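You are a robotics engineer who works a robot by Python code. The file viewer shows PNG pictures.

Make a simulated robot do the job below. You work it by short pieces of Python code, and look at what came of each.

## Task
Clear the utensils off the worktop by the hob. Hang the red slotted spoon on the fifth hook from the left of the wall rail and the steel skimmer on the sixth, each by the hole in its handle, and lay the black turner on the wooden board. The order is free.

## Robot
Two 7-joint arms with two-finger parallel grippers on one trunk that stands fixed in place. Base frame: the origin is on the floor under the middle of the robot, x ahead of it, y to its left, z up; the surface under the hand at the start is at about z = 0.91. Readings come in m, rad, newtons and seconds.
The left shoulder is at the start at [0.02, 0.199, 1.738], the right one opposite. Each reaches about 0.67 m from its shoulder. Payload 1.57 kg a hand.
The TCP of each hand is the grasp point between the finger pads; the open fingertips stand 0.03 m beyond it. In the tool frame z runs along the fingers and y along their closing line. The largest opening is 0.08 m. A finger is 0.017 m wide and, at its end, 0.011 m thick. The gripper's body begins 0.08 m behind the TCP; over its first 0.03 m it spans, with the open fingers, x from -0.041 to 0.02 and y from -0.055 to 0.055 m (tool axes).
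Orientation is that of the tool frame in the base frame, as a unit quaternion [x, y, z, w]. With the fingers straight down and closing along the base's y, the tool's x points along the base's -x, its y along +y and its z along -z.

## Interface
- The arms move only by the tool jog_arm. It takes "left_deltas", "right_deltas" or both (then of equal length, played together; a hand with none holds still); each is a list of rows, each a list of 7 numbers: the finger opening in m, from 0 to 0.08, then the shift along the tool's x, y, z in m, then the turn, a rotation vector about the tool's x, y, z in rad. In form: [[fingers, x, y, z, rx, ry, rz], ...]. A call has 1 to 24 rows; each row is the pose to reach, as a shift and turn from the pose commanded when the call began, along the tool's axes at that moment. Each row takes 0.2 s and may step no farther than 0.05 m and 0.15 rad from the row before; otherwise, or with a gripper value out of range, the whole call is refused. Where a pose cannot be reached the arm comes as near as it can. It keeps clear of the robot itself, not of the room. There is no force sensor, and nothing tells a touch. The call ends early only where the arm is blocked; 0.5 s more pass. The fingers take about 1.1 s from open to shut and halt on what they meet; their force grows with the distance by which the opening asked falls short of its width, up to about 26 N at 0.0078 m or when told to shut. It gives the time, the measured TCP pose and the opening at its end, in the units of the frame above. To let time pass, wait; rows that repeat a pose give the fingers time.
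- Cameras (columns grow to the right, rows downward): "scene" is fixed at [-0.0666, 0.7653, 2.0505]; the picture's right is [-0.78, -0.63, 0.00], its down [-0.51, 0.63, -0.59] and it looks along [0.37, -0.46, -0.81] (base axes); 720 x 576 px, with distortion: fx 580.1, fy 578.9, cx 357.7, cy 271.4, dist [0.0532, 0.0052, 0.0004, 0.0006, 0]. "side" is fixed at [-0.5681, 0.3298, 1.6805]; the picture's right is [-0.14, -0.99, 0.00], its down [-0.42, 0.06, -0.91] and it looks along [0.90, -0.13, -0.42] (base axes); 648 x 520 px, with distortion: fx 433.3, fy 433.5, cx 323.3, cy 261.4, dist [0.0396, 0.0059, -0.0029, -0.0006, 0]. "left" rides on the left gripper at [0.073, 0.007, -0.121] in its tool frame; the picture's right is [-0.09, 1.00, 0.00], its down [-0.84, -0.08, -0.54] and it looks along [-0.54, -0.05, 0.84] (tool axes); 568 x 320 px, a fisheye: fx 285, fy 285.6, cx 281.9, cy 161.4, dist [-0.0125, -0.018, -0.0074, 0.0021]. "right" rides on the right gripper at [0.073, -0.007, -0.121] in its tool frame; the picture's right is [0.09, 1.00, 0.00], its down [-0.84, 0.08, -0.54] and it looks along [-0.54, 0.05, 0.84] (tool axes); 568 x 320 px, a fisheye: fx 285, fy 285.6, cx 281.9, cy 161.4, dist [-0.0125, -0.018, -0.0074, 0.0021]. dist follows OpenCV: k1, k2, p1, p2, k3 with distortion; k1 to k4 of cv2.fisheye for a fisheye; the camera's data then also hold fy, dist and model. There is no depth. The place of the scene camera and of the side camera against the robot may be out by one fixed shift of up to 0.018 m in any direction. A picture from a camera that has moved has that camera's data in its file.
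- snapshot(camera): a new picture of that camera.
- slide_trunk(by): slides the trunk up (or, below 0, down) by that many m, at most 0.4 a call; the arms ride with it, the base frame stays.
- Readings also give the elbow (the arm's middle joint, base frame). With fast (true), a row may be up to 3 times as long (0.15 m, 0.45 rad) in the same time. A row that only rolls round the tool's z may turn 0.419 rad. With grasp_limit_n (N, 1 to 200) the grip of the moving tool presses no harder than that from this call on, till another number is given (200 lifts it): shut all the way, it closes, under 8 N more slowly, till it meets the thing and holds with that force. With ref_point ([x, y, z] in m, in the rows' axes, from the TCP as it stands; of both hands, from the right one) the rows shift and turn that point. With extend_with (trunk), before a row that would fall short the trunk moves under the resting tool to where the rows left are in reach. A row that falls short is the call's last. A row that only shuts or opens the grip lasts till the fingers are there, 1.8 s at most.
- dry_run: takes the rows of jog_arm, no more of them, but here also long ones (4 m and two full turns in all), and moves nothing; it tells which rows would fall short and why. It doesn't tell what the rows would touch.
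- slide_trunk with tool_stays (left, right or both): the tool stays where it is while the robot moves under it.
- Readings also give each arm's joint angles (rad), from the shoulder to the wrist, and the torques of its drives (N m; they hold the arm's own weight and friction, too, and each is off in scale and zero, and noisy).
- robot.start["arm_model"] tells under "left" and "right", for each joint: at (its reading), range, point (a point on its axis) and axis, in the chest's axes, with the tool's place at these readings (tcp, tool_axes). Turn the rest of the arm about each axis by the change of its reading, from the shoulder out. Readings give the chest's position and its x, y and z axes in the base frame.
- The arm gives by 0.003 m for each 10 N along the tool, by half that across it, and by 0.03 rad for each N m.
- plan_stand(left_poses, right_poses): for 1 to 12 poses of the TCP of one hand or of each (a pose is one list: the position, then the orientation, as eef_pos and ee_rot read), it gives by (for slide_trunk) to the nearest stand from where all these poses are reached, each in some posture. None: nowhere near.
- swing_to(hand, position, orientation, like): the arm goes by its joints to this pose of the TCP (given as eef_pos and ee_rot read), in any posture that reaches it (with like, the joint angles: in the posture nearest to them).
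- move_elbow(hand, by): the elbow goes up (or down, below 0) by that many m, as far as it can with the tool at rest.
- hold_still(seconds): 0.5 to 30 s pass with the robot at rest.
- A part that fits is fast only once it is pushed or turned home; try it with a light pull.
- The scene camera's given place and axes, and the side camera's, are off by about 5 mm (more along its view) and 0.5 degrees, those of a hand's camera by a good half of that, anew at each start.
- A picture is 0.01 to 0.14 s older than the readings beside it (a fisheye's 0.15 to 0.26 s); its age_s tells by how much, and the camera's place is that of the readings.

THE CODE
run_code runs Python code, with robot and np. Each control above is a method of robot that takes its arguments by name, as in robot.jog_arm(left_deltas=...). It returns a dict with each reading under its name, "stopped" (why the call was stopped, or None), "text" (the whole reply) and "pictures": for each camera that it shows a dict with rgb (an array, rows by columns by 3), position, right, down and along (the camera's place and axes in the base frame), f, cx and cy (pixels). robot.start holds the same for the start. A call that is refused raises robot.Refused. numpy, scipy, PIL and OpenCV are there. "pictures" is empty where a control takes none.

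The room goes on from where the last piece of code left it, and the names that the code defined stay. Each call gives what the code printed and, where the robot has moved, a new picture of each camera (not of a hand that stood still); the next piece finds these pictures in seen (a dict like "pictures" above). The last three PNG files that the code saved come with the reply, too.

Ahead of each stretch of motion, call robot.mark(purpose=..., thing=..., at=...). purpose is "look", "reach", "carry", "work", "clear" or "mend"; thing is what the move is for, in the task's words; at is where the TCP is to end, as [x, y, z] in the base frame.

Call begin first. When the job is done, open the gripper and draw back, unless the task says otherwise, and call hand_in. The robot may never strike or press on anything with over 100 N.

Request:
begin()

```text
The code runs in /workdir/runs/start0.
clock: 0.0
left_eef_pos: [0.2701, 0.4001, 1.5944]
left_ee_rot: [-0.001, 1.0, 0.0, -0.001]
left_finger_gap: 0.0798
left_joint angles: [-0.389, 1.67, 0.585, 1.792, 1.705, -1.738, 0.281]
left_joint torques: [4.0, 7.32, 4.45, -0.64, 0.03, 0.02, -0.1]
left_elbow: [0.0564, 0.4355, 1.7637]
right_eef_pos: [0.2416, 0.0015, 1.6213]
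right_ee_rot: [-0.001, 1.0, 0.0, 0.0]
right_finger_gap: 0.0799
right_joint angles: [1.531, 0.098, -1.134, 1.881, -1.473, 1.995, -1.346]
right_joint torques: [7.1, -0.07, 3.87, -0.19, 0.03, -0.02, 0.01]
right_elbow: [0.2609, -0.1993, 1.738]
trunk travel left (down, up): [-1.113, 0.127]
chest position: [-0.0001, 0.0002, 1.7374]
chest axes: [[1.0, 0.0, 0.0], [0.0, 1.0, 0.0], [0.0, 0.0, 1.0]]
at 0 s; pictures: scene, right, left, side
```

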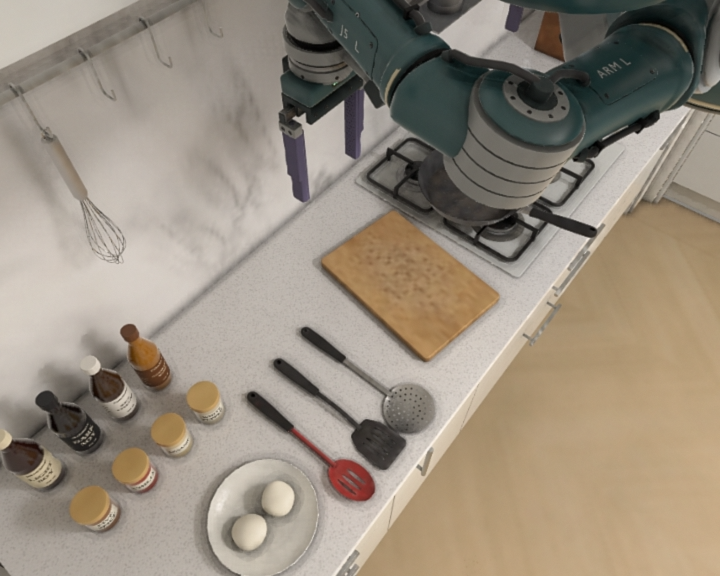

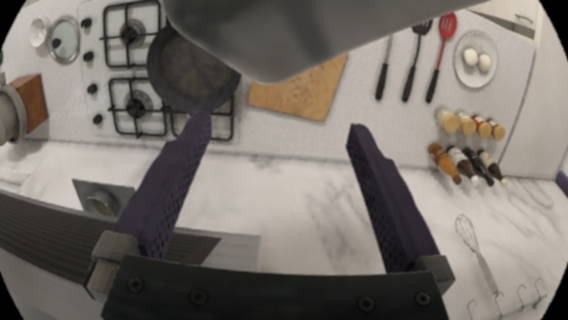

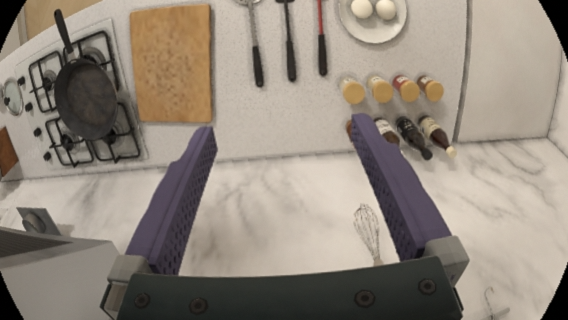

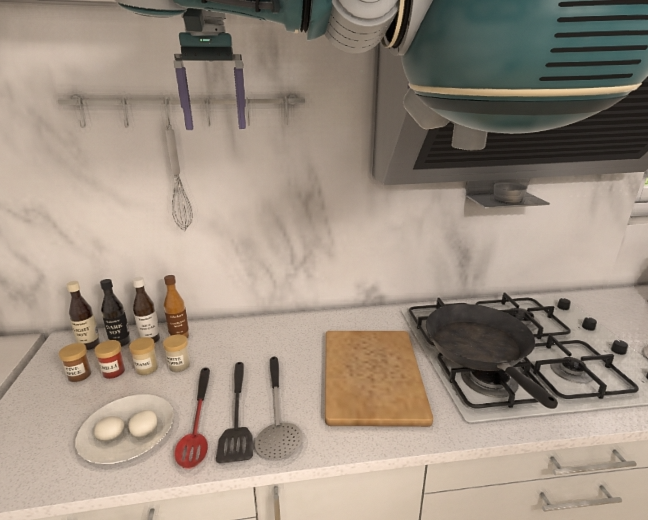

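```python
import cv2, json
from PIL import Image
S=robot.start
print(S.keys())
for k,v in S['pictures'].items():
    print(k,{a:(b if a!='rgb' else b.shape) for a,b in v.items()})
print(S['arm_model'])
def crop(pic,box,scale,name):
    im=Image.fromarray(pic['rgb'] if isinstance(pic,dict) else pic).crop(box)
    im=im.resize((int(im.width*scale),int(im.height*scale)),Image.BICUBIC); im.save(name)
P=S['pictures']
crop(P['scene'],(220,300,460,520),4,'a.png')
crop(P['scene'],(0,0,280,280),3.5,'b.png')
crop(P['side'],(40,70,330,240),4,'c.png')
```

```text
dict_keys(['stopped', 'text', 'clock', 'left_eef_pos', 'left_ee_rot', 'left_finger_gap', 'left_joint angles', 'left_joint torques', 'left_elbow', 'right_eef_pos', 'right_ee_rot', 'right_finger_gap', 'right_joint angles', 'right_joint torques', 'right_elbow', 'trunk travel left (down, up)', 'chest position', 'chest axes', 'pictures', 'arm_model'])
scene {'position': array([-0.0666,  0.7653,  2.0505]), 'right': array([-0.7756, -0.6312,  0.    ]), 'down': array([-0.5104,  0.6271, -0.5884]), 'along': array([ 0.3714, -0.4563, -0.8086]), 'f': 580.1, 'cx': 357.7, 'cy': 271.4, 'fy': 578.9, 'dist': array([0.0532, 0.0052, 0.0004, 0.0006, 0.    ]), 'model': 'radial', 'age_s': 0.093, 'rgb': (576, 720, 3)}
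right {'position': array([ 0.1684, -0.0045,  1.7429]), 'right': array([-0.0933,  0.9957, -0.0018]), 'down': array([0.8357, 0.0793, 0.5435]), 'along': array([ 0.5413,  0.0492, -0.8394]), 'f': 285.0, 'cx': 281.9, 'cy': 161.4, 'fy': 285.6, 'dist': array([-0.0125, -0.018 , -0.0074,  0.0021]), 'model': 'fisheye', 'age_s': 0.162, 'rgb': (320, 568, 3)}
left {'position': array([0.1973, 0.4063, 1.716 ]), 'right': array([9.070e-02, 9.959e-01, 7.000e-04]), 'down': array([ 0.8361, -0.0765,  0.5431]), 'along': array([ 0.5409, -0.0486, -0.8397]), 'f': 285.0, 'cx': 281.9, 'cy': 161.4, 'fy': 285.6, 'dist': array([-0.0125, -0.018 , -0.0074,  0.0021]), 'model': 'fisheye', 'age_s': 0.243, 'rgb': (320, 568, 3)}
side {'position': array([-0.5681,  0.3298,  1.6805]), 'right': array([-0.1408, -0.99  ,  0.    ]), 'down': array([-0.4162,  0.0592, -0.9073]), 'along': array([ 0.8983, -0.1278, -0.4204]), 'f': 433.3, 'cx': 323.3, 'cy': 261.4, 'fy': 433.5, 'dist': array([ 0.0396,  0.0059, -0.0029, -0.0006,  0.    ]), 'model': 'radial', 'age_s': 0.084, 'rgb': (520, 648, 3)}
{'left': {'at': [-0.38868, 1.67011, 0.58399, 1.79333, 1.70466, -1.73817, 0.28117], 'range': [[-1.15192, 2.96706], [-0.40143, 2.56563], [-2.56563, 2.56563], [0.03491, 2.51327], [-2.86234, 2.86234], [-2.00713, 2.00713], [-3.00197, 3.00197]], 'point': [[0.02, 0.1378, 0.0], [0.02, 0.1989, 0.0], [0.0227, 0.2703, 0.0066], [0.0547, 0.4355, 0.027], [0.1282, 0.4414, 0.0422], [0.2705, 0.4004, 0.0672], [0.2705, 0.4004, 0.0122]], 'axis': [[0.0, -1.0, 0.0], [0.9254, 0.0, -0.3789], [-0.0376, -0.9951, -0.0918], [0.1957, 0.0827, -0.9772], [-0.9475, 0.2729, -0.1667], [-0.2767, -0.9609, -0.0001], [0.0, -0.0001, 1.0]], 'slides': [False, False, False, False, False, False, False], 'tcp': [0.2705, 0.4004, -0.1428], 'tool_axes': [[-1.0, -0.0008, 0.0], [-0.0008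, 1.0, 0.0001], [0.0, 0.0001, -1.0]]}, 'right': {'at': [1.5303, 0.09791, -1.13394, 1.88077, -1.47253, 1.99491, -1.34652], 'range': [[-1.15192, 2.96706], [-0.40143, 2.56563], [-2.56563, 2.56563], [0.03491, 2.51327], [-2.86234, 2.86234], [-2.00713, 2.00713], [-3.00197, 3.00197]], 'point': [[0.02, -0.1378, 0.0], [0.02, -0.1989, 0.0], [0.0914, -0.206, -0.0029], [0.2606, -0.1987, 0.0013], [0.272, -0.1311, 0.0328], [0.2415, 0.0023, 0.0945], [0.2415, 0.0023, 0.0395]], 'axis': [[0.0, -1.0, 0.0], [-0.0405, 0.0, -0.9992], [0.9944, -0.0977, -0.0403], [-0.0046, -0.4211, 0.907], [-0.2027, 0.8886, 0.4115], [-0.975, -0.2224, 0.0], [0.0, 0.0, -1.0]], 'slides': [False, False, False, False, False, False, False], 'tcp': [0.2415, 0.0023, -0.1155], 'tool_axes': [[-1.0, 0.0001, 0.0], [0.0001, 1.0, 0.0], [0.0, 0.0, -1.0]]}}
at 0 s; pictures: a.png, b.png, c.png
```

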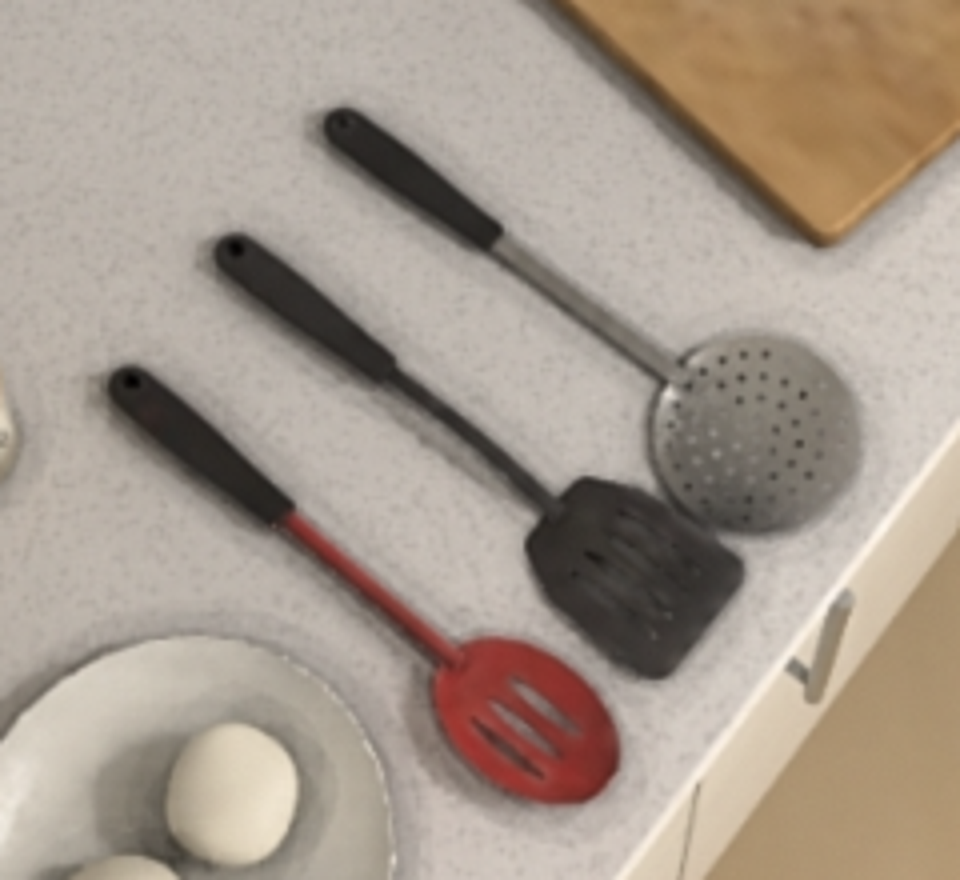

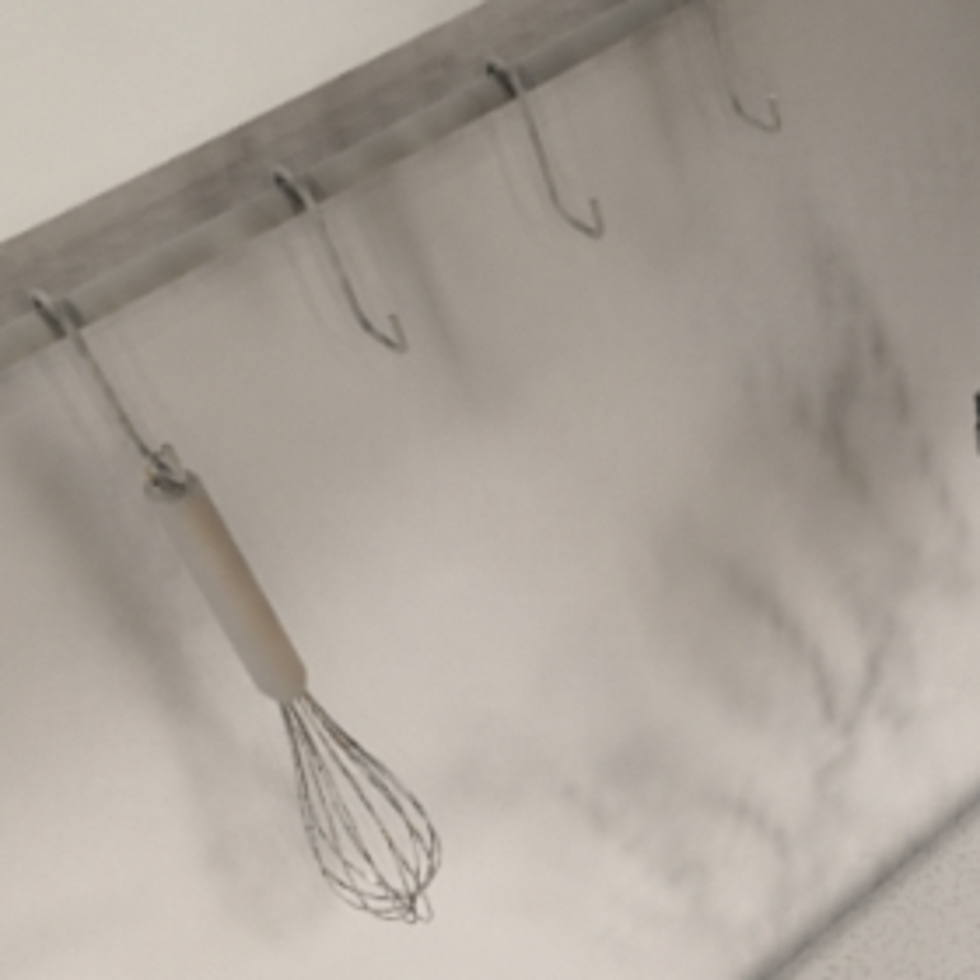

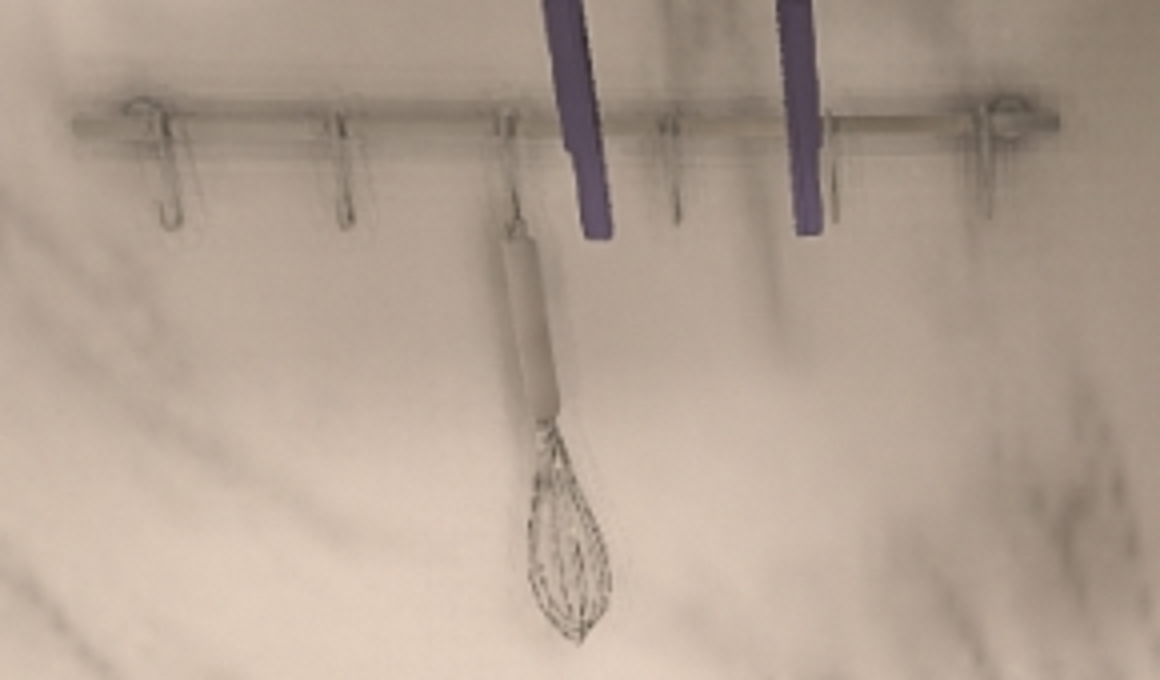

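```python
from scipy.spatial.transform import Rotation as Rot
from scipy.optimize import least_squares
np.set_printoptions(precision=4,suppress=True,linewidth=150)
def K(p): return np.array([[p['f'],0,p['cx']],[0,p['fy'],p['cy']],[0,0,1.]])
def RM(p):
    M=np.stack([p['right'],p['down'],p['along']],1).astype(float)
    u,s,vt=np.linalg.svd(M); return u@vt
def ray(p,uv):
    uv=np.array(uv,float).reshape(1,1,2)
    if p['model']=='fisheye': n=cv2.fisheye.undistortPoints(uv,K(p),np.array(p['dist'],float).reshape(4,1))
    else: n=cv2.undistortPoints(uv,K(p),np.array(p['dist'],float))
    d=RM(p)@np.array([n[0,0,0],n[0,0,1],1.]); return np.array(p['position'],float),d/np.linalg.norm(d)
def proj(p,X):
    X=np.atleast_2d(np.array(X,float)); c=(X-p['position'])@RM(p)
    if p['model']=='fisheye':
        r=np.hypot(c[:,0],c[:,1]); th=np.arctan2(r,c[:,2]); k=p['dist']
        td=th*(1+k[0]*th**2+k[1]*th**4+k[2]*th**6+k[3]*th**8)
        s=td/np.maximum(r,1e-12)
        o=np.stack([p['f']*c[:,0]*s+p['cx'],p['fy']*c[:,1]*s+p['cy']],1)
    else:
        o=cv2.projectPoints(c,np.zeros(3),np.zeros(3),K(p),np.array(p['dist'],float))[0][:,0]
    return o[0] if len(o)==1 else o
def onz(p,uv,z):
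    o,d=ray(p,uv); return o+d*(z-o[2])/d[2]
def onx(p,uv,x):
    o,d=ray(p,uv); return o+d*(x-o[0])/d[0]
def tri(*obs):
    A=np.zeros((3,3));b=np.zeros(3);rs=[ray(p,uv) for p,uv in obs]
    for o,d in rs:
        M=np.eye(3)-np.outer(d,d);A+=M;b+=M@o
    X=np.linalg.solve(A,b)
    return X,[round(float(np.linalg.norm(np.cross(X-o,d))),4) for o,d in rs]
from PIL import ImageDraw
def gcrop(pic,box,scale,name,step=10,pts=None,gain=1.0,gamma=1.0):
    a=(pic['rgb'] if isinstance(pic,dict) else pic).astype(float)
    a=np.clip(255*((a/255)**gamma)*gain,0,255).astype(np.uint8)
    im=Image.fromarray(a).crop(box)
    im=im.resize((int(im.width*scale),int(im.height*scale)),Image.BICUBIC)
    d=ImageDraw.Draw(im)
    for x in range((box[0]//step+1)*step,box[2],step):
        X=(x+0.5-box[0])*scale; d.line([(X,0),(X,8)],fill=(0,0,255)); d.text((X-8,9),str(x),fill=(0,0,255))
    for y in range((box[1]//step+1)*step,box[3],step):
        Y=(y+0.5-box[1])*scale; d.line([(0,Y),(8,Y)],fill=(0,0,255)); d.text((10,Y-5),str(y),fill=(0,0,255))
    if pts is not None:
        for u,v in np.atleast_2d(pts):
            X=(u+0.5-box[0])*scale;Y=(v+0.5-box[1])*scale
            d.ellipse([X-2,Y-2,X+2,Y+2],outline=(0,255,0))
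    im.save(name)
def unc(box,scale,X,Y): return (box[0]+X/scale-0.5, box[1]+Y/scale-0.5)
gcrop(P['side'],(160,340,320,480),7,'a.png',gamma=0.7)
gcrop(P['left'],(220,0,360,100),8,'b.png',gamma=0.7)
gcrop(P['right'],(360,0,480,115),8,'c.png',gamma=0.7)
```

```text
at 0 s; pictures: a.png, b.png, c.png
```

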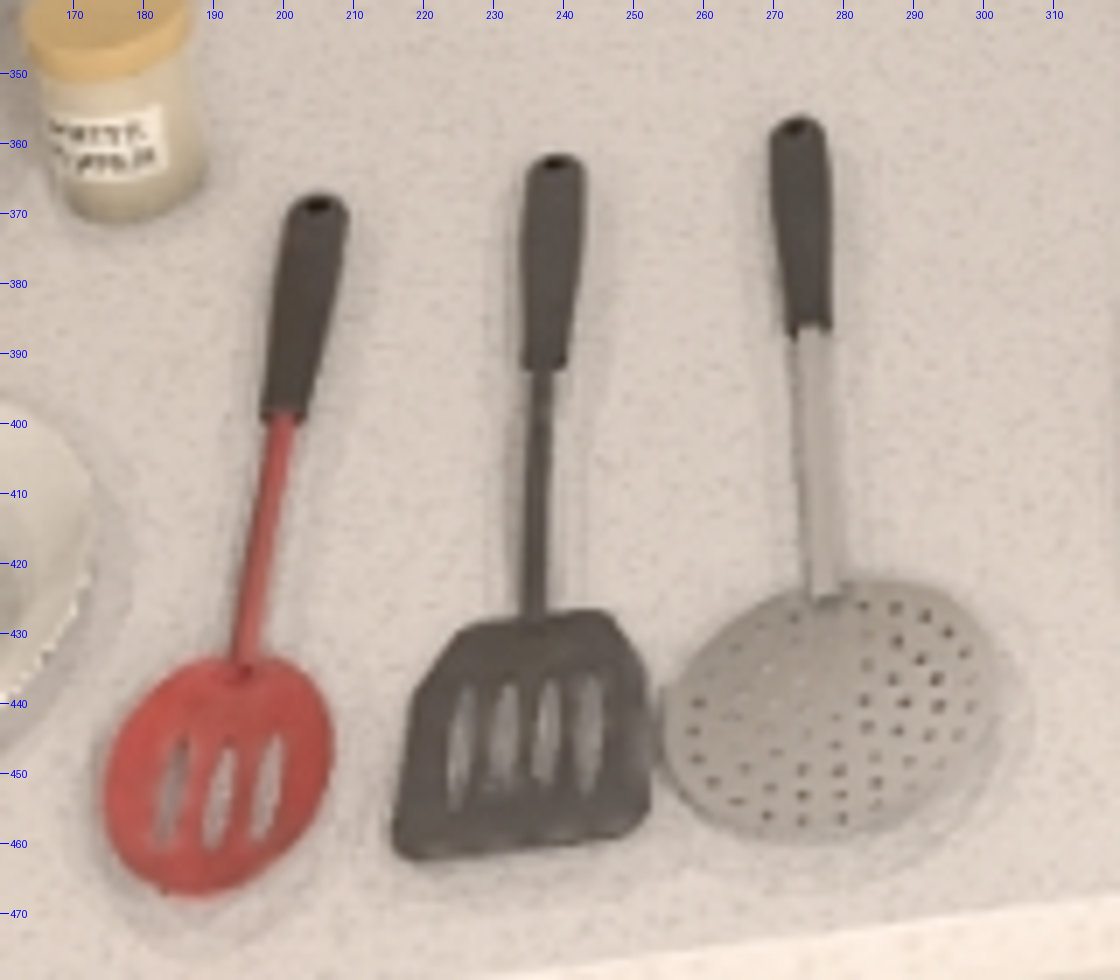

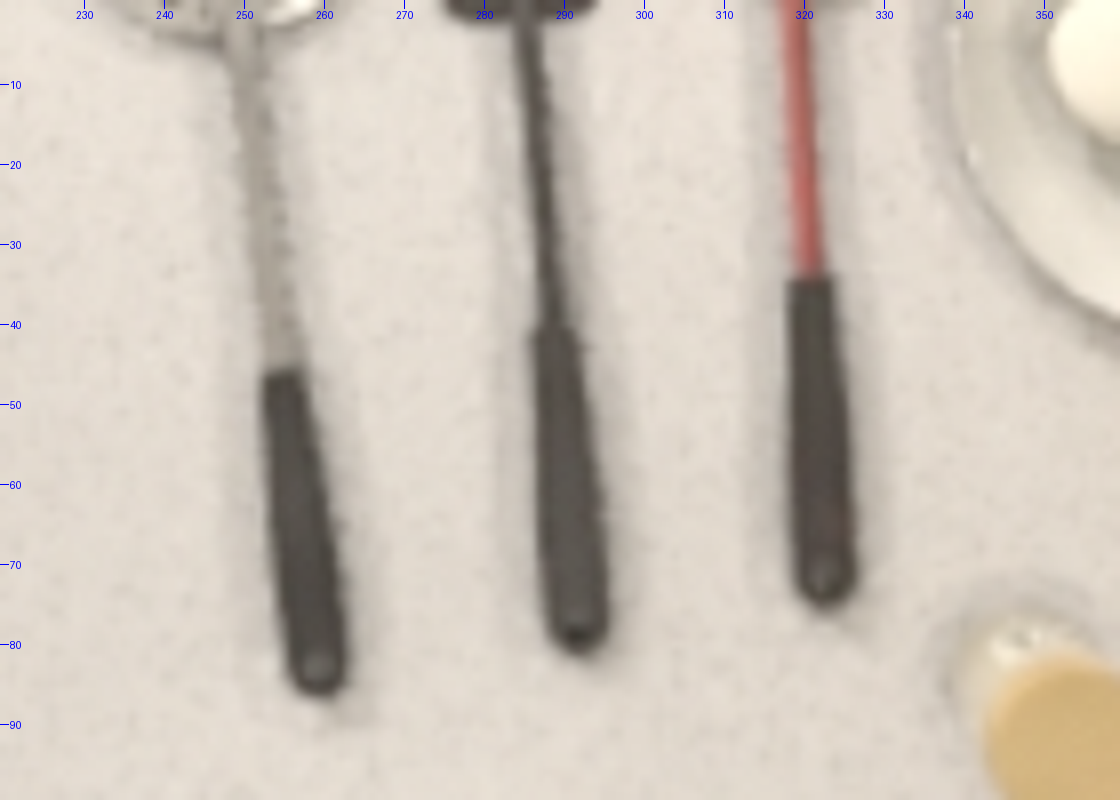

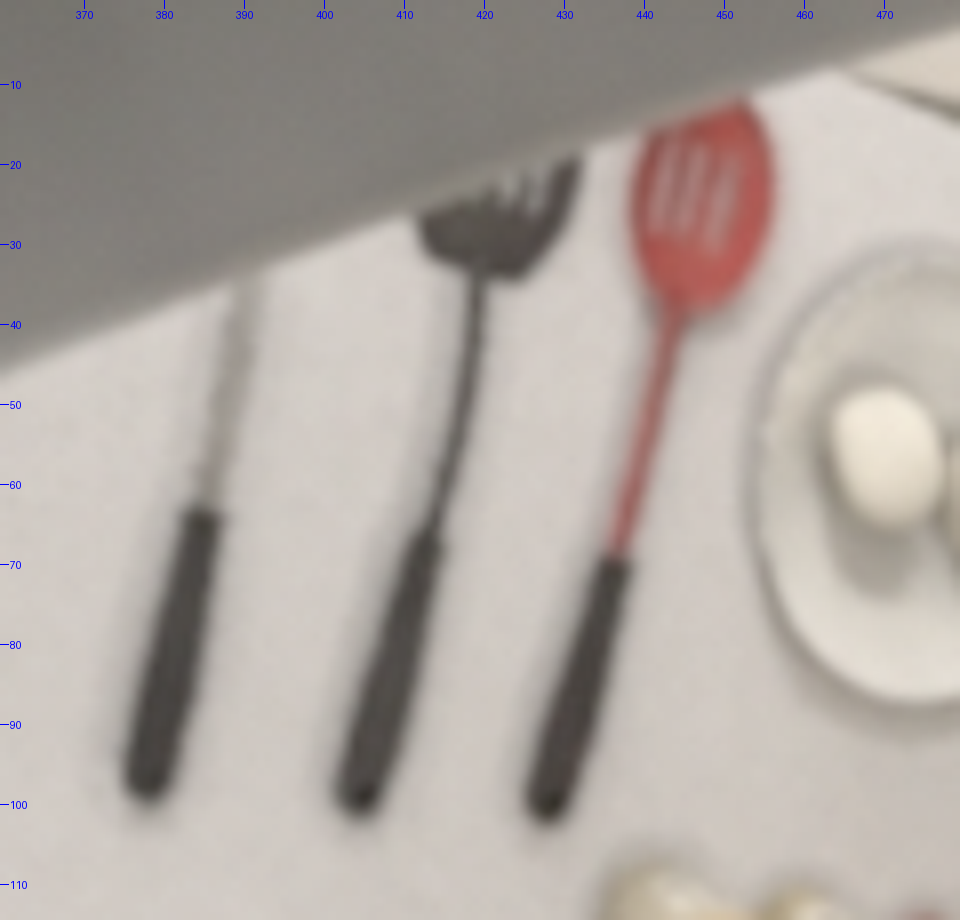

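```python
sc=lambda X,Y: unc((220,300),4,X,Y)
sd=lambda X,Y: unc((160,340),7,X,Y)
lf=lambda X,Y: unc((220,0),8,X,Y)
rt=lambda X,Y: unc((360,0),8,X,Y)
pts={
'spoon_hole':dict(scene=sc(131,381),side=sd(318,205),left=lf(824,580),right=rt(547,802)),
'turn_hole':dict(scene=sc(235,247),side=sd(555,163),left=lf(577,630),right=rt(358,797)),
'skim_hole':dict(scene=sc(343,122),side=sd(796,127),left=lf(317,668),right=rt(149,780)),
'spoon_neck':dict(scene=sc(286,514),side=sd(284,413),left=lf(811,278),right=rt(615,560)),
'turn_neck':dict(scene=sc(391,368),side=sd(545,367),left=lf(553,328),right=rt(427,535)),
'skim_neck':dict(scene=sc(496,238),side=sd(810,327),left=lf(283,372),right=rt(204,510)),
'spoon_bowl':dict(scene=sc(455,658),side=sd(242,668),right=rt(674,308)),
'turn_blade':dict(scene=sc(555,508),side=sd(533,620),right=rt(478,268)),
'skim_bowl':dict(scene=sc(680,378),side=sd(825,597)),
'spoon_tip':dict(scene=sc(603,788),side=sd(183,897)),
'skim_tip':dict(scene=sc(842,500),side=sd(845,842)),
'turn_c1':dict(scene=sc(657,680),side=sd(398,858)),
'turn_c2':dict(scene=sc(745,572),side=sd(648,830)),
}
for k,v in pts.items():
    print(k,tri(*[(P[c],uv) for c,uv in v.items()]), '| fixed',tri(*[(P[c],v[c]) for c in ('scene','side')]), '| hands', tri(*[(P[c],v[c]) for c in ('left','right')]) if 'left' in v else '')
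gcrop(P['scene'],(120,0,240,90),9,'a.png')
gcrop(P['side'],(195,85,315,140),9,'b.png')
gcrop(P['right'],(440,200,568,320),8,'c.png')
```

```text
spoon_hole (array([0.4168, 0.5098, 0.9182]), [0.0061, 0.0044, 0.0061, 0.007]) | fixed (array([0.4225, 0.5133, 0.9163]), [0.0021, 0.0021]) | hands (array([0.4113, 0.5028, 0.927 ]), [0.0041, 0.0041])
turn_hole (array([0.4293, 0.4198, 0.9185]), [0.0055, 0.0047, 0.0062, 0.0065]) | fixed (array([0.4342, 0.4232, 0.917 ]), [0.0019, 0.0019]) | hands (array([0.424 , 0.4138, 0.9268]), [0.0038, 0.0038])
skim_hole (array([0.4351, 0.3254, 0.9212]), [0.0062, 0.004, 0.0062, 0.0058]) | fixed (array([0.4413, 0.3283, 0.9181]), [0.0012, 0.0012]) | hands (array([0.4294, 0.3203, 0.9297]), [0.003, 0.003])
spoon_neck (array([0.3063, 0.511 , 0.9159]), [0.006, 0.0037, 0.006, 0.0055]) | fixed (array([0.3122, 0.5139, 0.9119]), [0.0023, 0.0023]) | hands (array([0.3022, 0.5037, 0.9271]), [0.0032, 0.0032])
turn_neck (array([0.3164, 0.4201, 0.9174]), [0.0063, 0.0043, 0.0062, 0.0073]) | fixed (array([0.3229, 0.4223, 0.9121]), [0.0031, 0.0031]) | hands (array([0.3122, 0.4145, 0.9283]), [0.005, 0.005])
skim_neck (array([0.3243, 0.3251, 0.9152]), [0.0058, 0.0034, 0.0056, 0.0062]) | fixed (array([0.3304, 0.3273, 0.9109]), [0.0015, 0.0015]) | hands (array([0.3204, 0.3207, 0.9236]), [0.0038, 0.0038])
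spoon_bowl (array([0.1944, 0.5139, 0.9132]), [0.0055, 0.0019, 0.0042]) | fixed (array([0.1998, 0.5142, 0.9079]), [0.0027, 0.0027]) | hands 
turn_blade (array([0.2038, 0.4232, 0.9094]), [0.0066, 0.0014, 0.0059]) | fixed (array([0.2109, 0.4232, 0.9028]), [0.0023, 0.0023]) | hands 
skim_bowl (array([0.2041, 0.3271, 0.9052]), [0.0019, 0.0019]) | fixed (array([0.2041, 0.3271, 0.9052]), [0.0019, 0.0019]) | hands 
spoon_tip (array([0.105 , 0.5179, 0.9175]), [0.0024, 0.0024]) | fixed (array([0.105 , 0.5179, 0.9175]), [0.0024, 0.0024]) | hands 
skim_tip (array([0.1005, 0.3271, 0.909 ]), [0.0003, 0.0003]) | fixed (array([0.1005, 0.3271, 0.909 ]), [0.0003, 0.0003]) | hands 
turn_c1 (array([0.1177, 0.4592, 0.9072]), [0.0016, 0.0016]) | fixed (array([0.1177, 0.4592, 0.9072]), [0.0016, 0.0016]) | hands 
turn_c2 (array([0.1175, 0.3866, 0.9045]), [0.0004, 0.0004]) | fixed (array([0.1175, 0.3866, 0.9045]), [0.0004, 0.0004]) | hands
at 0 s; pictures: a.png, b.png, c.png
```

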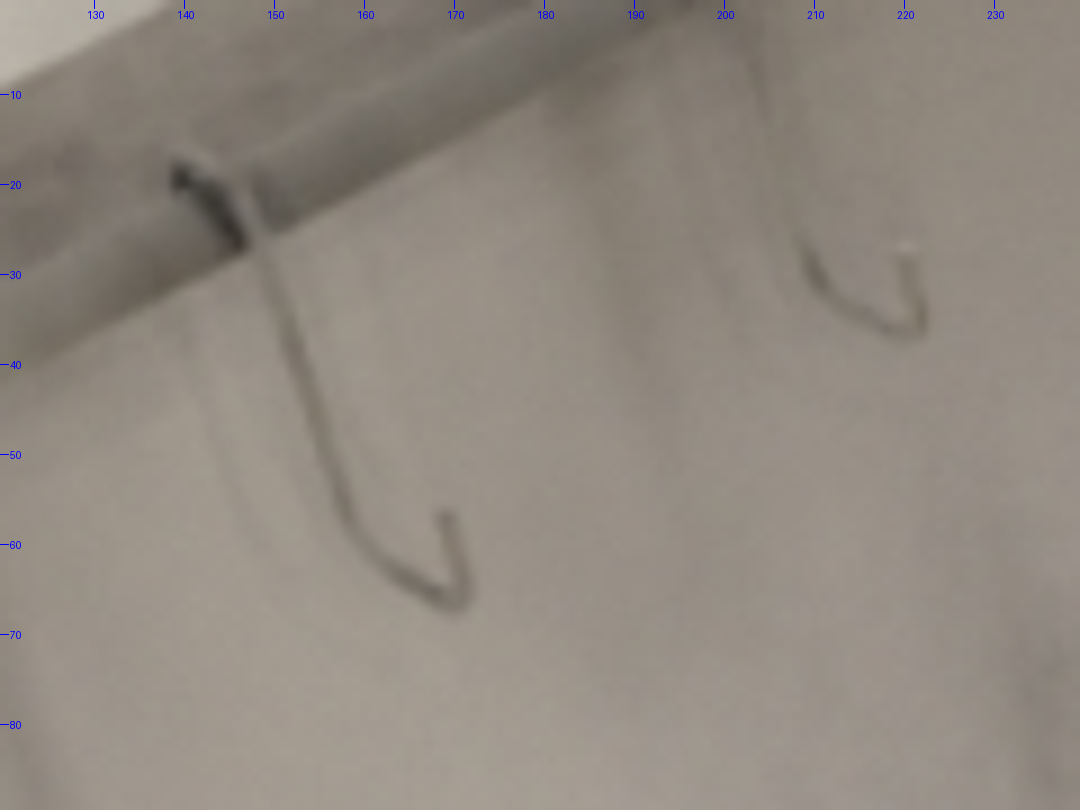

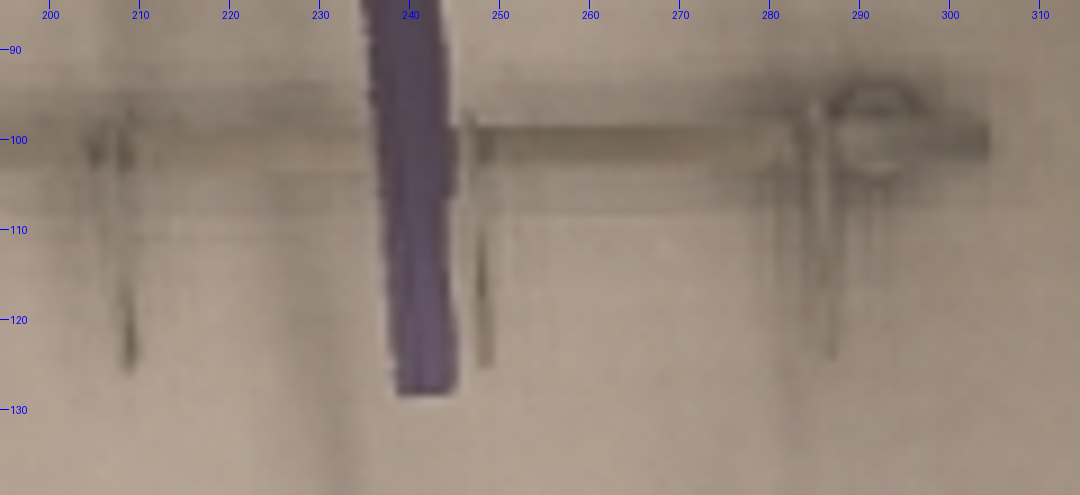

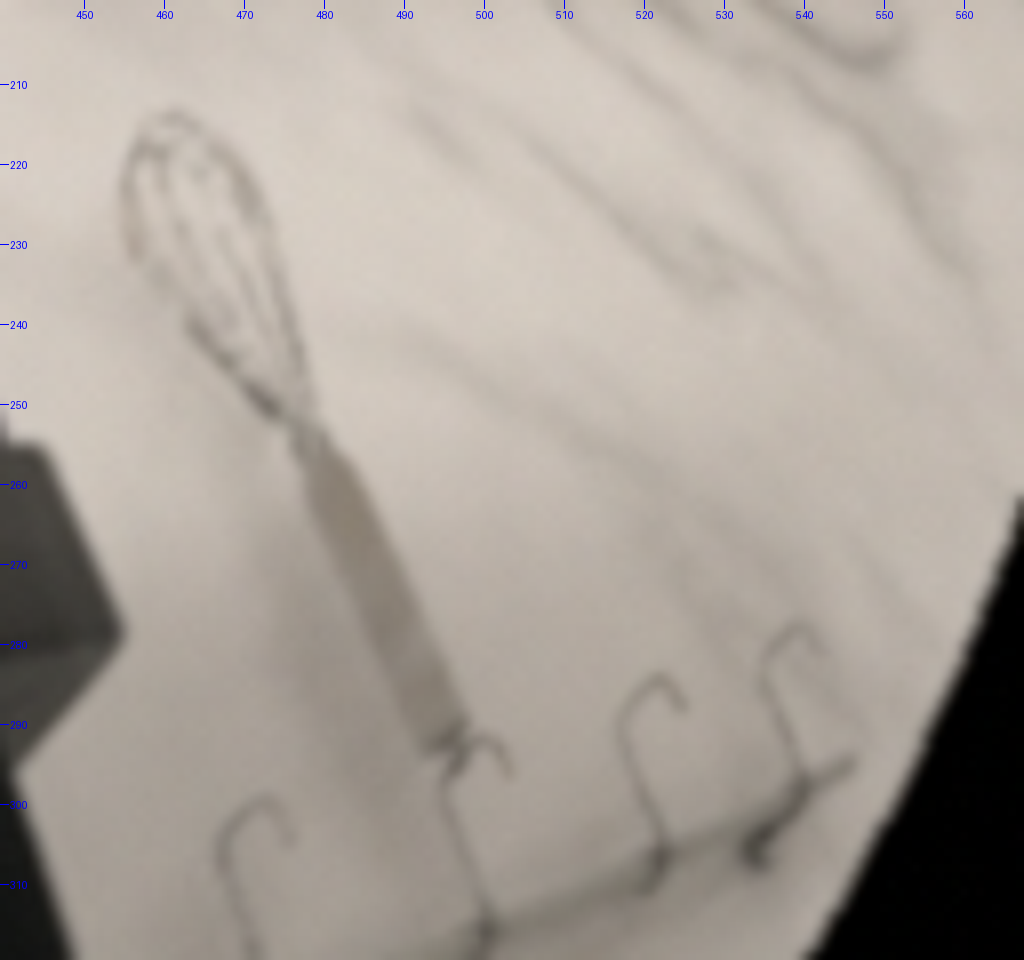

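```python
def avg(cam,n=6):
    ps=[robot.snapshot(camera=cam)['pictures'][cam] for _ in range(n)]
    p=dict(ps[-1]); p['rgb']=np.clip(np.mean([q['rgb'].astype(float) for q in ps],0)+0.5,0,255).astype(np.uint8); return p
A0={c:avg(c,6) for c in ('scene','side','left','right')}
def ecrop(pic,box,scale,name,step=10,pts=None,lo=1,hi=99):
    a=pic['rgb'].astype(float); sub=a[box[1]:box[3],box[0]:box[2]]
    l,h=np.percentile(sub,lo),np.percentile(sub,hi)
    gcrop(np.clip((a-l)/(h-l)*255,0,255).astype(np.uint8),box,scale,name,step,pts)
ecrop(A0['scene'],(0,0,240,150),5,'a.png')
ecrop(A0['side'],(60,85,315,140),5,'b.png')
ecrop(A0['left'],(440,240,568,320),8,'c.png')
```

```text
at 0 s; pictures: a.png, b.png, c.png
```

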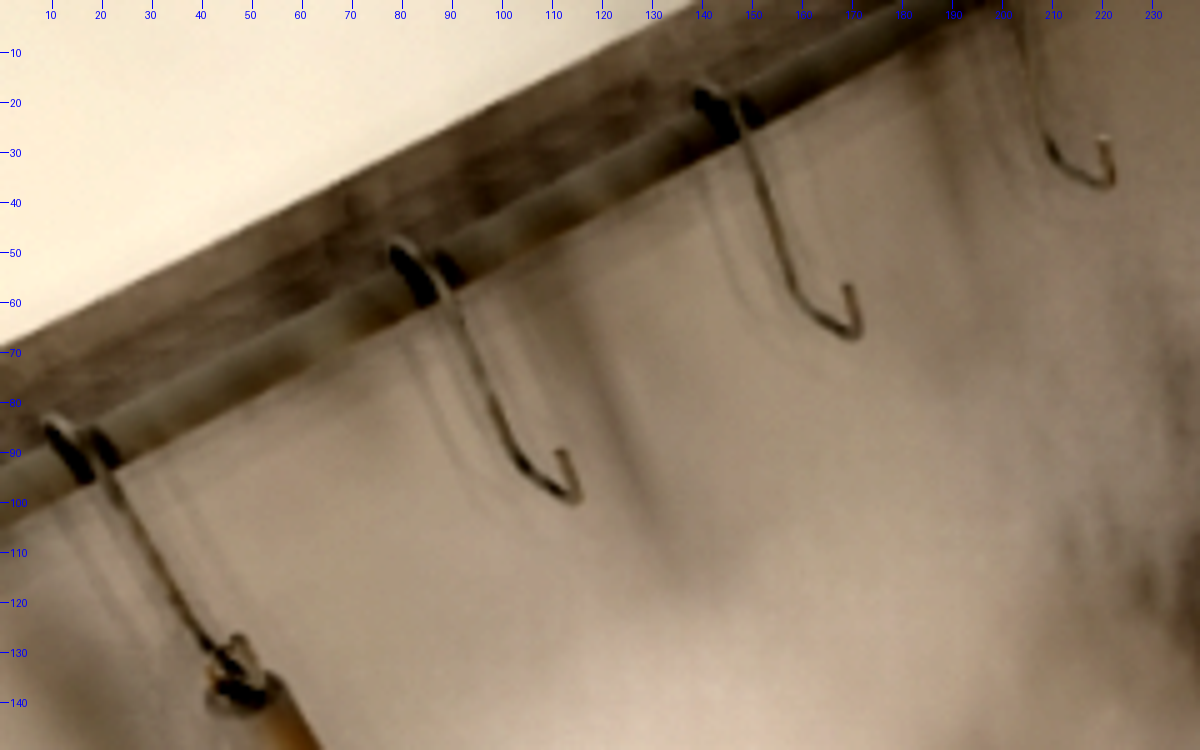

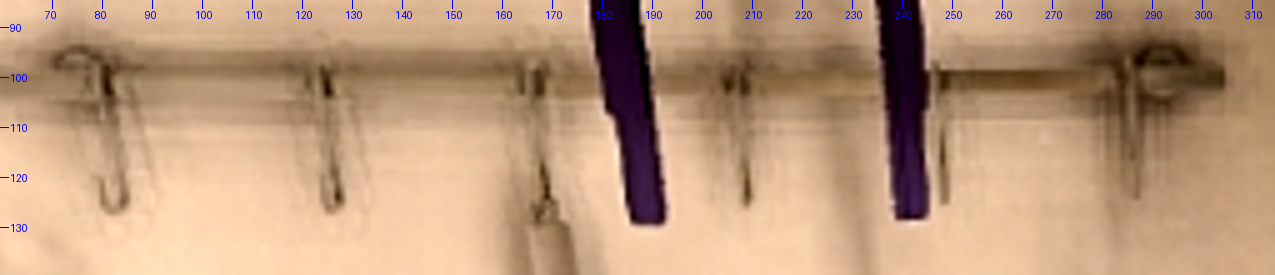

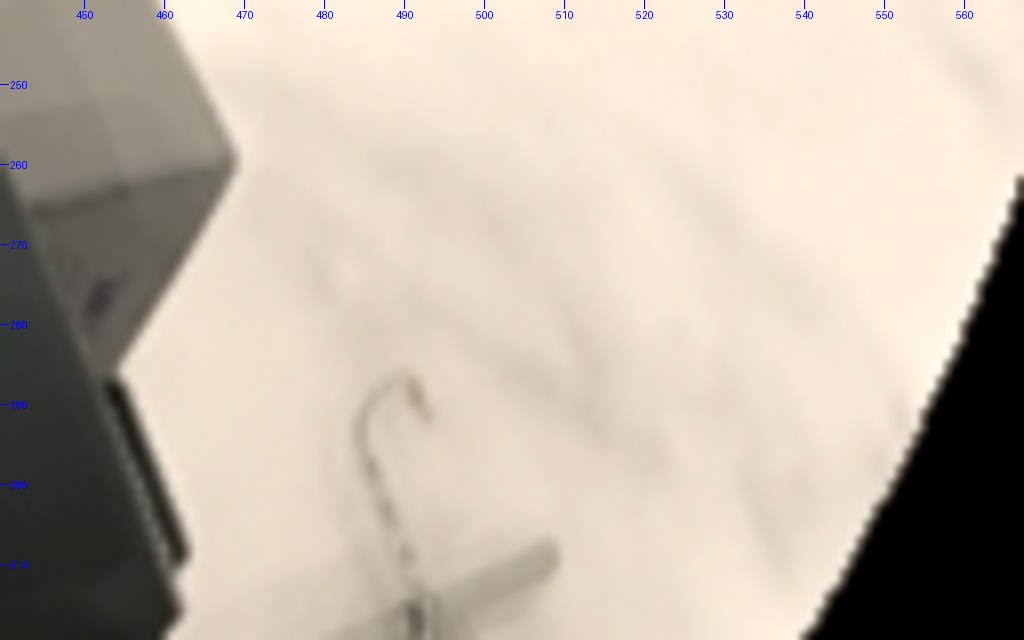

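```python
r8=lambda X,Y: unc((440,200),8,X,Y)
l8=lambda X,Y: unc((440,240),8,X,Y)
s5=lambda X,Y: unc((0,0),5,X,Y)
d5=lambda X,Y: unc((60,85),5,X,Y)
print('tip1',tri((P['left'],l8(430,420)),(P['right'],r8(824,652)),(P['side'],d5(102,177))))
print('tip4',tri((P['scene'],s5(561,451)),(P['right'],r8(291,843))))
print('tip3',tri((P['scene'],s5(239,637)),(P['right'],r8(511,777))))
print('bot4',tri((P['scene'],s5(568,496)),(P['side'],d5(747,206))))
print('bot5',tri((P['scene'],s5(846,333)),(P['side'],d5(945,202))))
print('bot6',tri((P['scene'],s5(1098,183)),(P['side'],d5(1137,197))))
print('top3',tri((P['scene'],s5(58,417)),(P['side'],d5(532,61))))
print('top4',tri((P['scene'],s5(402,239)),(P['side'],d5(734,61))))
print('top5',tri((P['scene'],s5(708,85)),(P['side'],d5(935,59))))
print('whisk bottom',tri((P['scene'],(119,262)),(P['side'],(184,230))), tri((P['left'],(364,205)),(P['right'],(461,213))))
for k,a,b in [('b1',(321,261),(326,332)),('b2',(392,210),(409,331)),('b3',(499,296),(433,421)),('b4',(427,358),(325,421))]:
    print(k,tri((P['scene'],a),(P['side'],b)))
for uv in [(131,12),(210,4),(212,122),(137,122)]: print(onz(P['left'],uv,0.93))
# wall/worktop
print(onz(P['left'],(280,157),0.91), onz(P['scene'],(250,253),0.90))
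# hood
print(onx(P['side'],(375,178),0.64),onx(P['side'],(380,50),0.64))
print('hood corner',tri((P['side'],(384,184)),(P['left'],(114,241)),(P['right'],(258,236))))
```

```text
tip1 (array([0.6219, 0.7551, 1.5406]), [0.0046, 0.0025, 0.0025])
tip4 (array([0.6234, 0.4529, 1.5418]), [0.0021, 0.0021])
tip3 (array([0.6225, 0.5533, 1.5423]), [0.0018, 0.0018])
bot4 (array([0.6292, 0.4551, 1.5253]), [0.0022, 0.0022])
bot5 (array([0.6291, 0.3553, 1.5257]), [0.0016, 0.0016])
bot6 (array([0.6274, 0.2555, 1.527 ]), [0.0015, 0.0015])
top3 (array([0.6591, 0.5555, 1.5919]), [0.0022, 0.0022])
top4 (array([0.6589, 0.4564, 1.5922]), [0.0024, 0.0024])
top5 (array([0.6586, 0.356 , 1.5921]), [0.001, 0.001])
whisk bottom (array([0.6357, 0.5562, 1.2424]), [0.0023, 0.0023]) (array([0.6205, 0.5511, 1.2506]), [0.0071, 0.0071])
b1 (array([0.5396, 0.1627, 0.923 ]), [0.0015, 0.0015])
b2 (array([ 0.5116, -0.0895,  0.9174]), [0.0035, 0.0035])
b3 (array([ 0.1541, -0.031 ,  0.9138]), [0.001, 0.001])
b4 (array([0.188 , 0.2156, 0.9183]), [0.0034, 0.0034])
[ 0.1496 -0.0293  0.93  ]
[0.1856 0.214  0.93  ]
[0.5397 0.1586 0.93  ]
[ 0.5051 -0.104   0.93  ]
[0.6986 0.3549 0.91  ] [0.7074 0.2421 0.9   ]
[0.64   0.0069 1.3707] [0.64   0.0118 1.6982]
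hood corner (array([ 0.6026, -0.0109,  1.3591]), [0.0031, 0.0025, 0.0046])
at 0 s; pictures: none, as the robot has not moved
```

```python
def ony(p,uv,y):
    o,d=ray(p,uv); return o+d*(y-o[1])/d[1]
def rectify(p,origin,ex,ey,w,h,res,name=None,lo=1,hi=99,tick=0.01,lab=None):
    # image of plane: origin at top-left; ex right, ey down
    nx,ny=int(w/res),int(h/res)
    gx,gy=np.meshgrid((np.arange(nx)+.5)*res,(np.arange(ny)+.5)*res)
    X=np.array(origin)+gx.reshape(-1,1)*np.array(ex)+gy.reshape(-1,1)*np.array(ey)
    uv=proj(p,X).reshape(ny,nx,2).astype(np.float32)
    a=cv2.remap(p['rgb'],uv[...,0],uv[...,1],cv2.INTER_CUBIC).astype(float)
    l,hh=np.percentile(a,lo),np.percentile(a,hi)
    a=np.clip((a-l)/(hh-l)*255,0,255).astype(np.uint8)
    im=Image.fromarray(a);d=ImageDraw.Draw(im)
    for i in range(int(w/tick)+1):
        x=i*tick/res; d.line([(x,0),(x,ny)],fill=(0,120,255),width=1) if False else d.line([(x,0),(x,10)],fill=(0,0,255))
        d.text((x+2,10),'%.3f'%((np.array(origin)+np.array(ex)*i*tick)@np.abs(ex)),fill=(0,0,255))
    for i in range(int(h/tick)+1):
        y=i*tick/res; d.line([(0,y),(10,y)],fill=(0,0,255))
        d.text((12,y-4),'%.3f'%((np.array(origin)+np.array(ey)*i*tick)@np.abs(ey)),fill=(0,0,255))
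    for i in range(int(w/tick)+1):
        for j in range(int(h/tick)+1):
            x=i*tick/res;y=j*tick/res; d.ellipse([x-1,y-1,x+1,y+1],fill=(0,200,255))
    if name: im.save(name)
    return im
ims=[rectify(A0['scene'],(0.60,y,1.61),(1,0,0),(0,0,-1),0.08,0.10,0.00016) for y in (0.4555,0.3555,0.2555)]
W=Image.new('RGB',(sum(i.width for i in ims),ims[0].height))
x=0
for i in ims: W.paste(i,(x,0)); x+=i.width
W.save('a.png')
ims=[rectify(A0['right'],(0.60,y,1.61),(1,0,0),(0,0,-1),0.08,0.10,0.00016) for y in (0.451,0.551,0.651)]
x=0
for i in ims: W.paste(i,(x,0)); x+=i.width
W.save('b.png')
ims=[rectify(A0['scene'],(0.46,0.56,0.918),(0,-1,0),(-1,0,0),0.28,0.16,0.00025,lo=0,hi=30)]
ims[0].save('c.png')
```

```text
at 0 s; pictures: a.png, b.png, c.png
```

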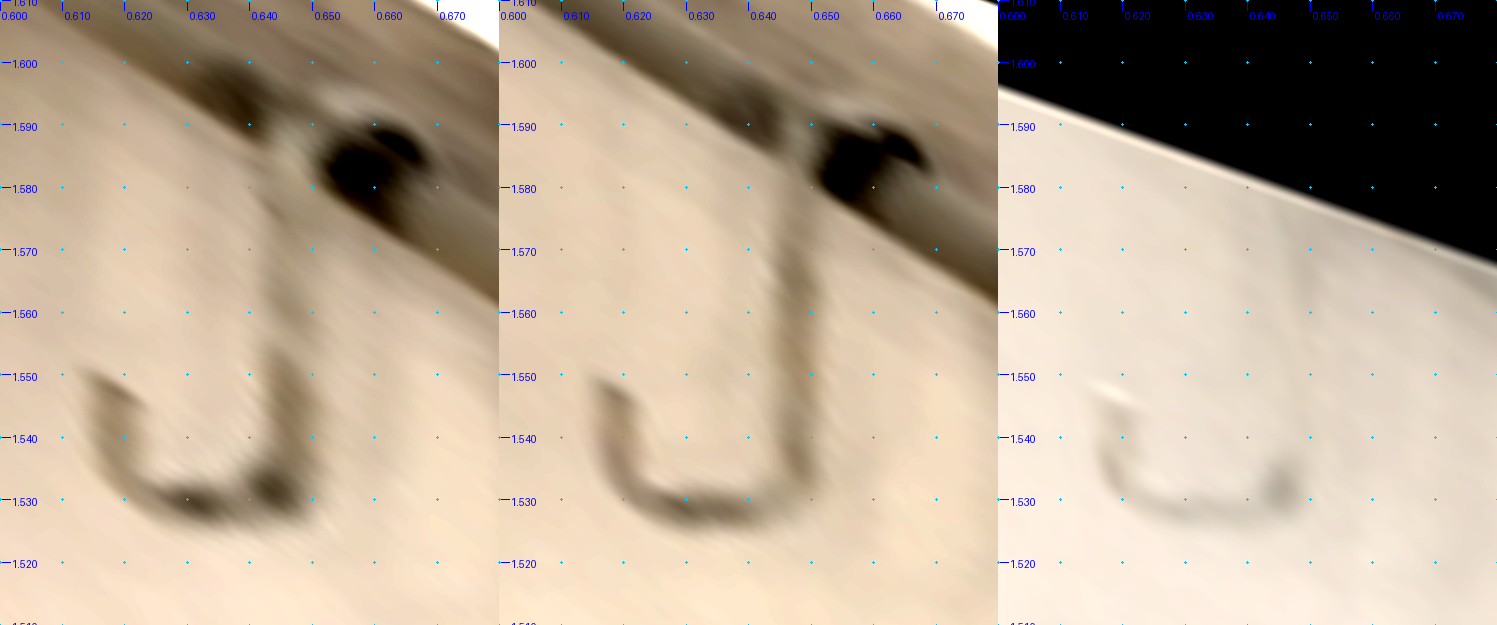

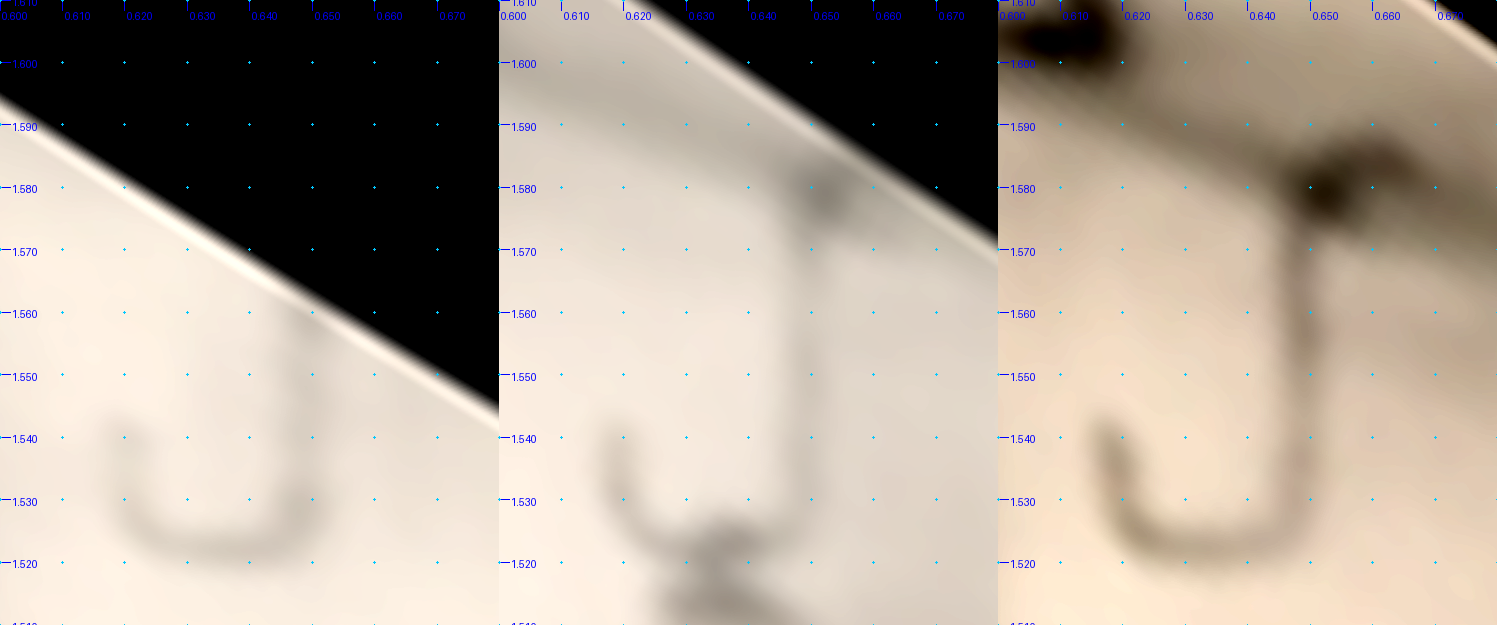

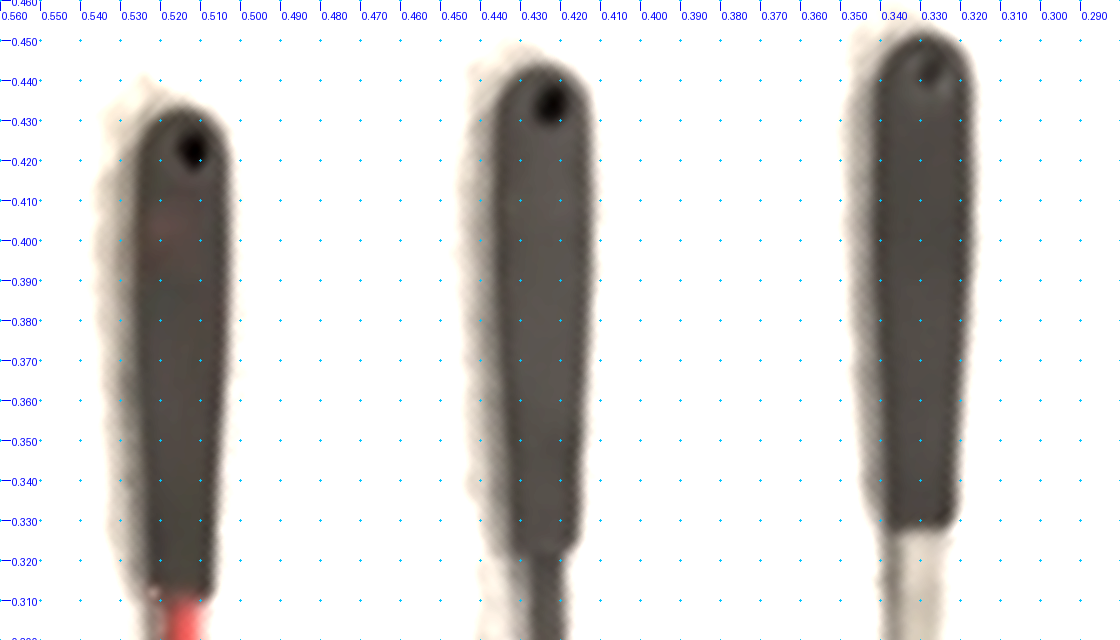

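```python
R0=np.array([[-1,0,0],[0,1,0],[0,0,-1.]])
def toolR(pitch,yaw=0,roll=0):
    return Rot.from_euler('z',yaw,degrees=True).as_matrix()@Rot.from_euler('y',-pitch,degrees=True).as_matrix()@Rot.from_euler('x',roll,degrees=True).as_matrix()@R0
def pose7(p,R): return [float(v) for v in p]+[float(v) for v in Rot.from_matrix(R).as_quat()]
print(toolR(30))
def hookpose(hole,phi,al,L,dz=0.022):
    R=toolR(phi+al); h=np.array([np.cos(np.radians(phi)),0,np.sin(np.radians(phi))])
    return np.array(hole)-L*h-dz*R[:,2],R
for al in (0,10,15,20,30):
    R=toolR(al)
    out=[]
    for nm,ps in dict(turn=[(np.array([0.335,0.416,0.92])-0.022*R[:,2],R),(np.array([0.41,0.08,0.94])-0.022*R[:,2],toolR(al,-9))],
        skim=[(np.array([0.345,0.32,0.92])-0.022*R[:,2],R)],spoon=[(np.array([0.325,0.505,0.92])-0.022*R[:,2],R)],
        h5=[hookpose((0.617,0.352,1.56),20,al,0.085),hookpose((0.635,0.352,1.522),88,al,0.085)],
        h6=[hookpose((0.617,0.252,1.56),20,al,0.085),hookpose((0.635,0.252,1.522),88,al,0.085)]).items():
        r=robot.plan_stand(left_poses=[pose7(*p) for p in ps]); out.append((nm,r.get('by',r['text'])))
    print(al,out)
print(r)
print(proj(P['side'],[[0.2416,0.0015,1.6213],[0,0,1.7374],[0,0,1.6],[0.1,0,1.6]]))
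gcrop(A0['side'],(300,0,648,220),3.5,'a.png',step=20,gamma=0.7)
```

```text
[[-0.866  0.     0.5  ]
 [ 0.     1.     0.   ]
 [-0.5    0.    -0.866]]
0 [('turn', -0.6), ('skim', -0.5), ('spoon', -0.6), ('h5', None), ('h6', None)]
10 [('turn', -0.5), ('skim', -0.4), ('spoon', -0.6), ('h5', None), ('h6', None)]
15 [('turn', -0.5), ('skim', -0.4), ('spoon', -0.6), ('h5', None), ('h6', None)]
20 [('turn', -0.5), ('skim', -0.4), ('spoon', -0.6), ('h5', None), ('h6', -0.2)]
30 [('turn', -0.4), ('skim', -0.4), ('spoon', -0.6), ('h5', None), ('h6', None)]
{'stopped': None, 'text': 'by: None', 'by': None, 'pictures': {}}
[[439.5977  94.1166]
 [530.6348   1.6839]
 [507.7043 124.0941]
 [473.8104 115.576 ]]
at 0 s; pictures: scene, side, a.png
```

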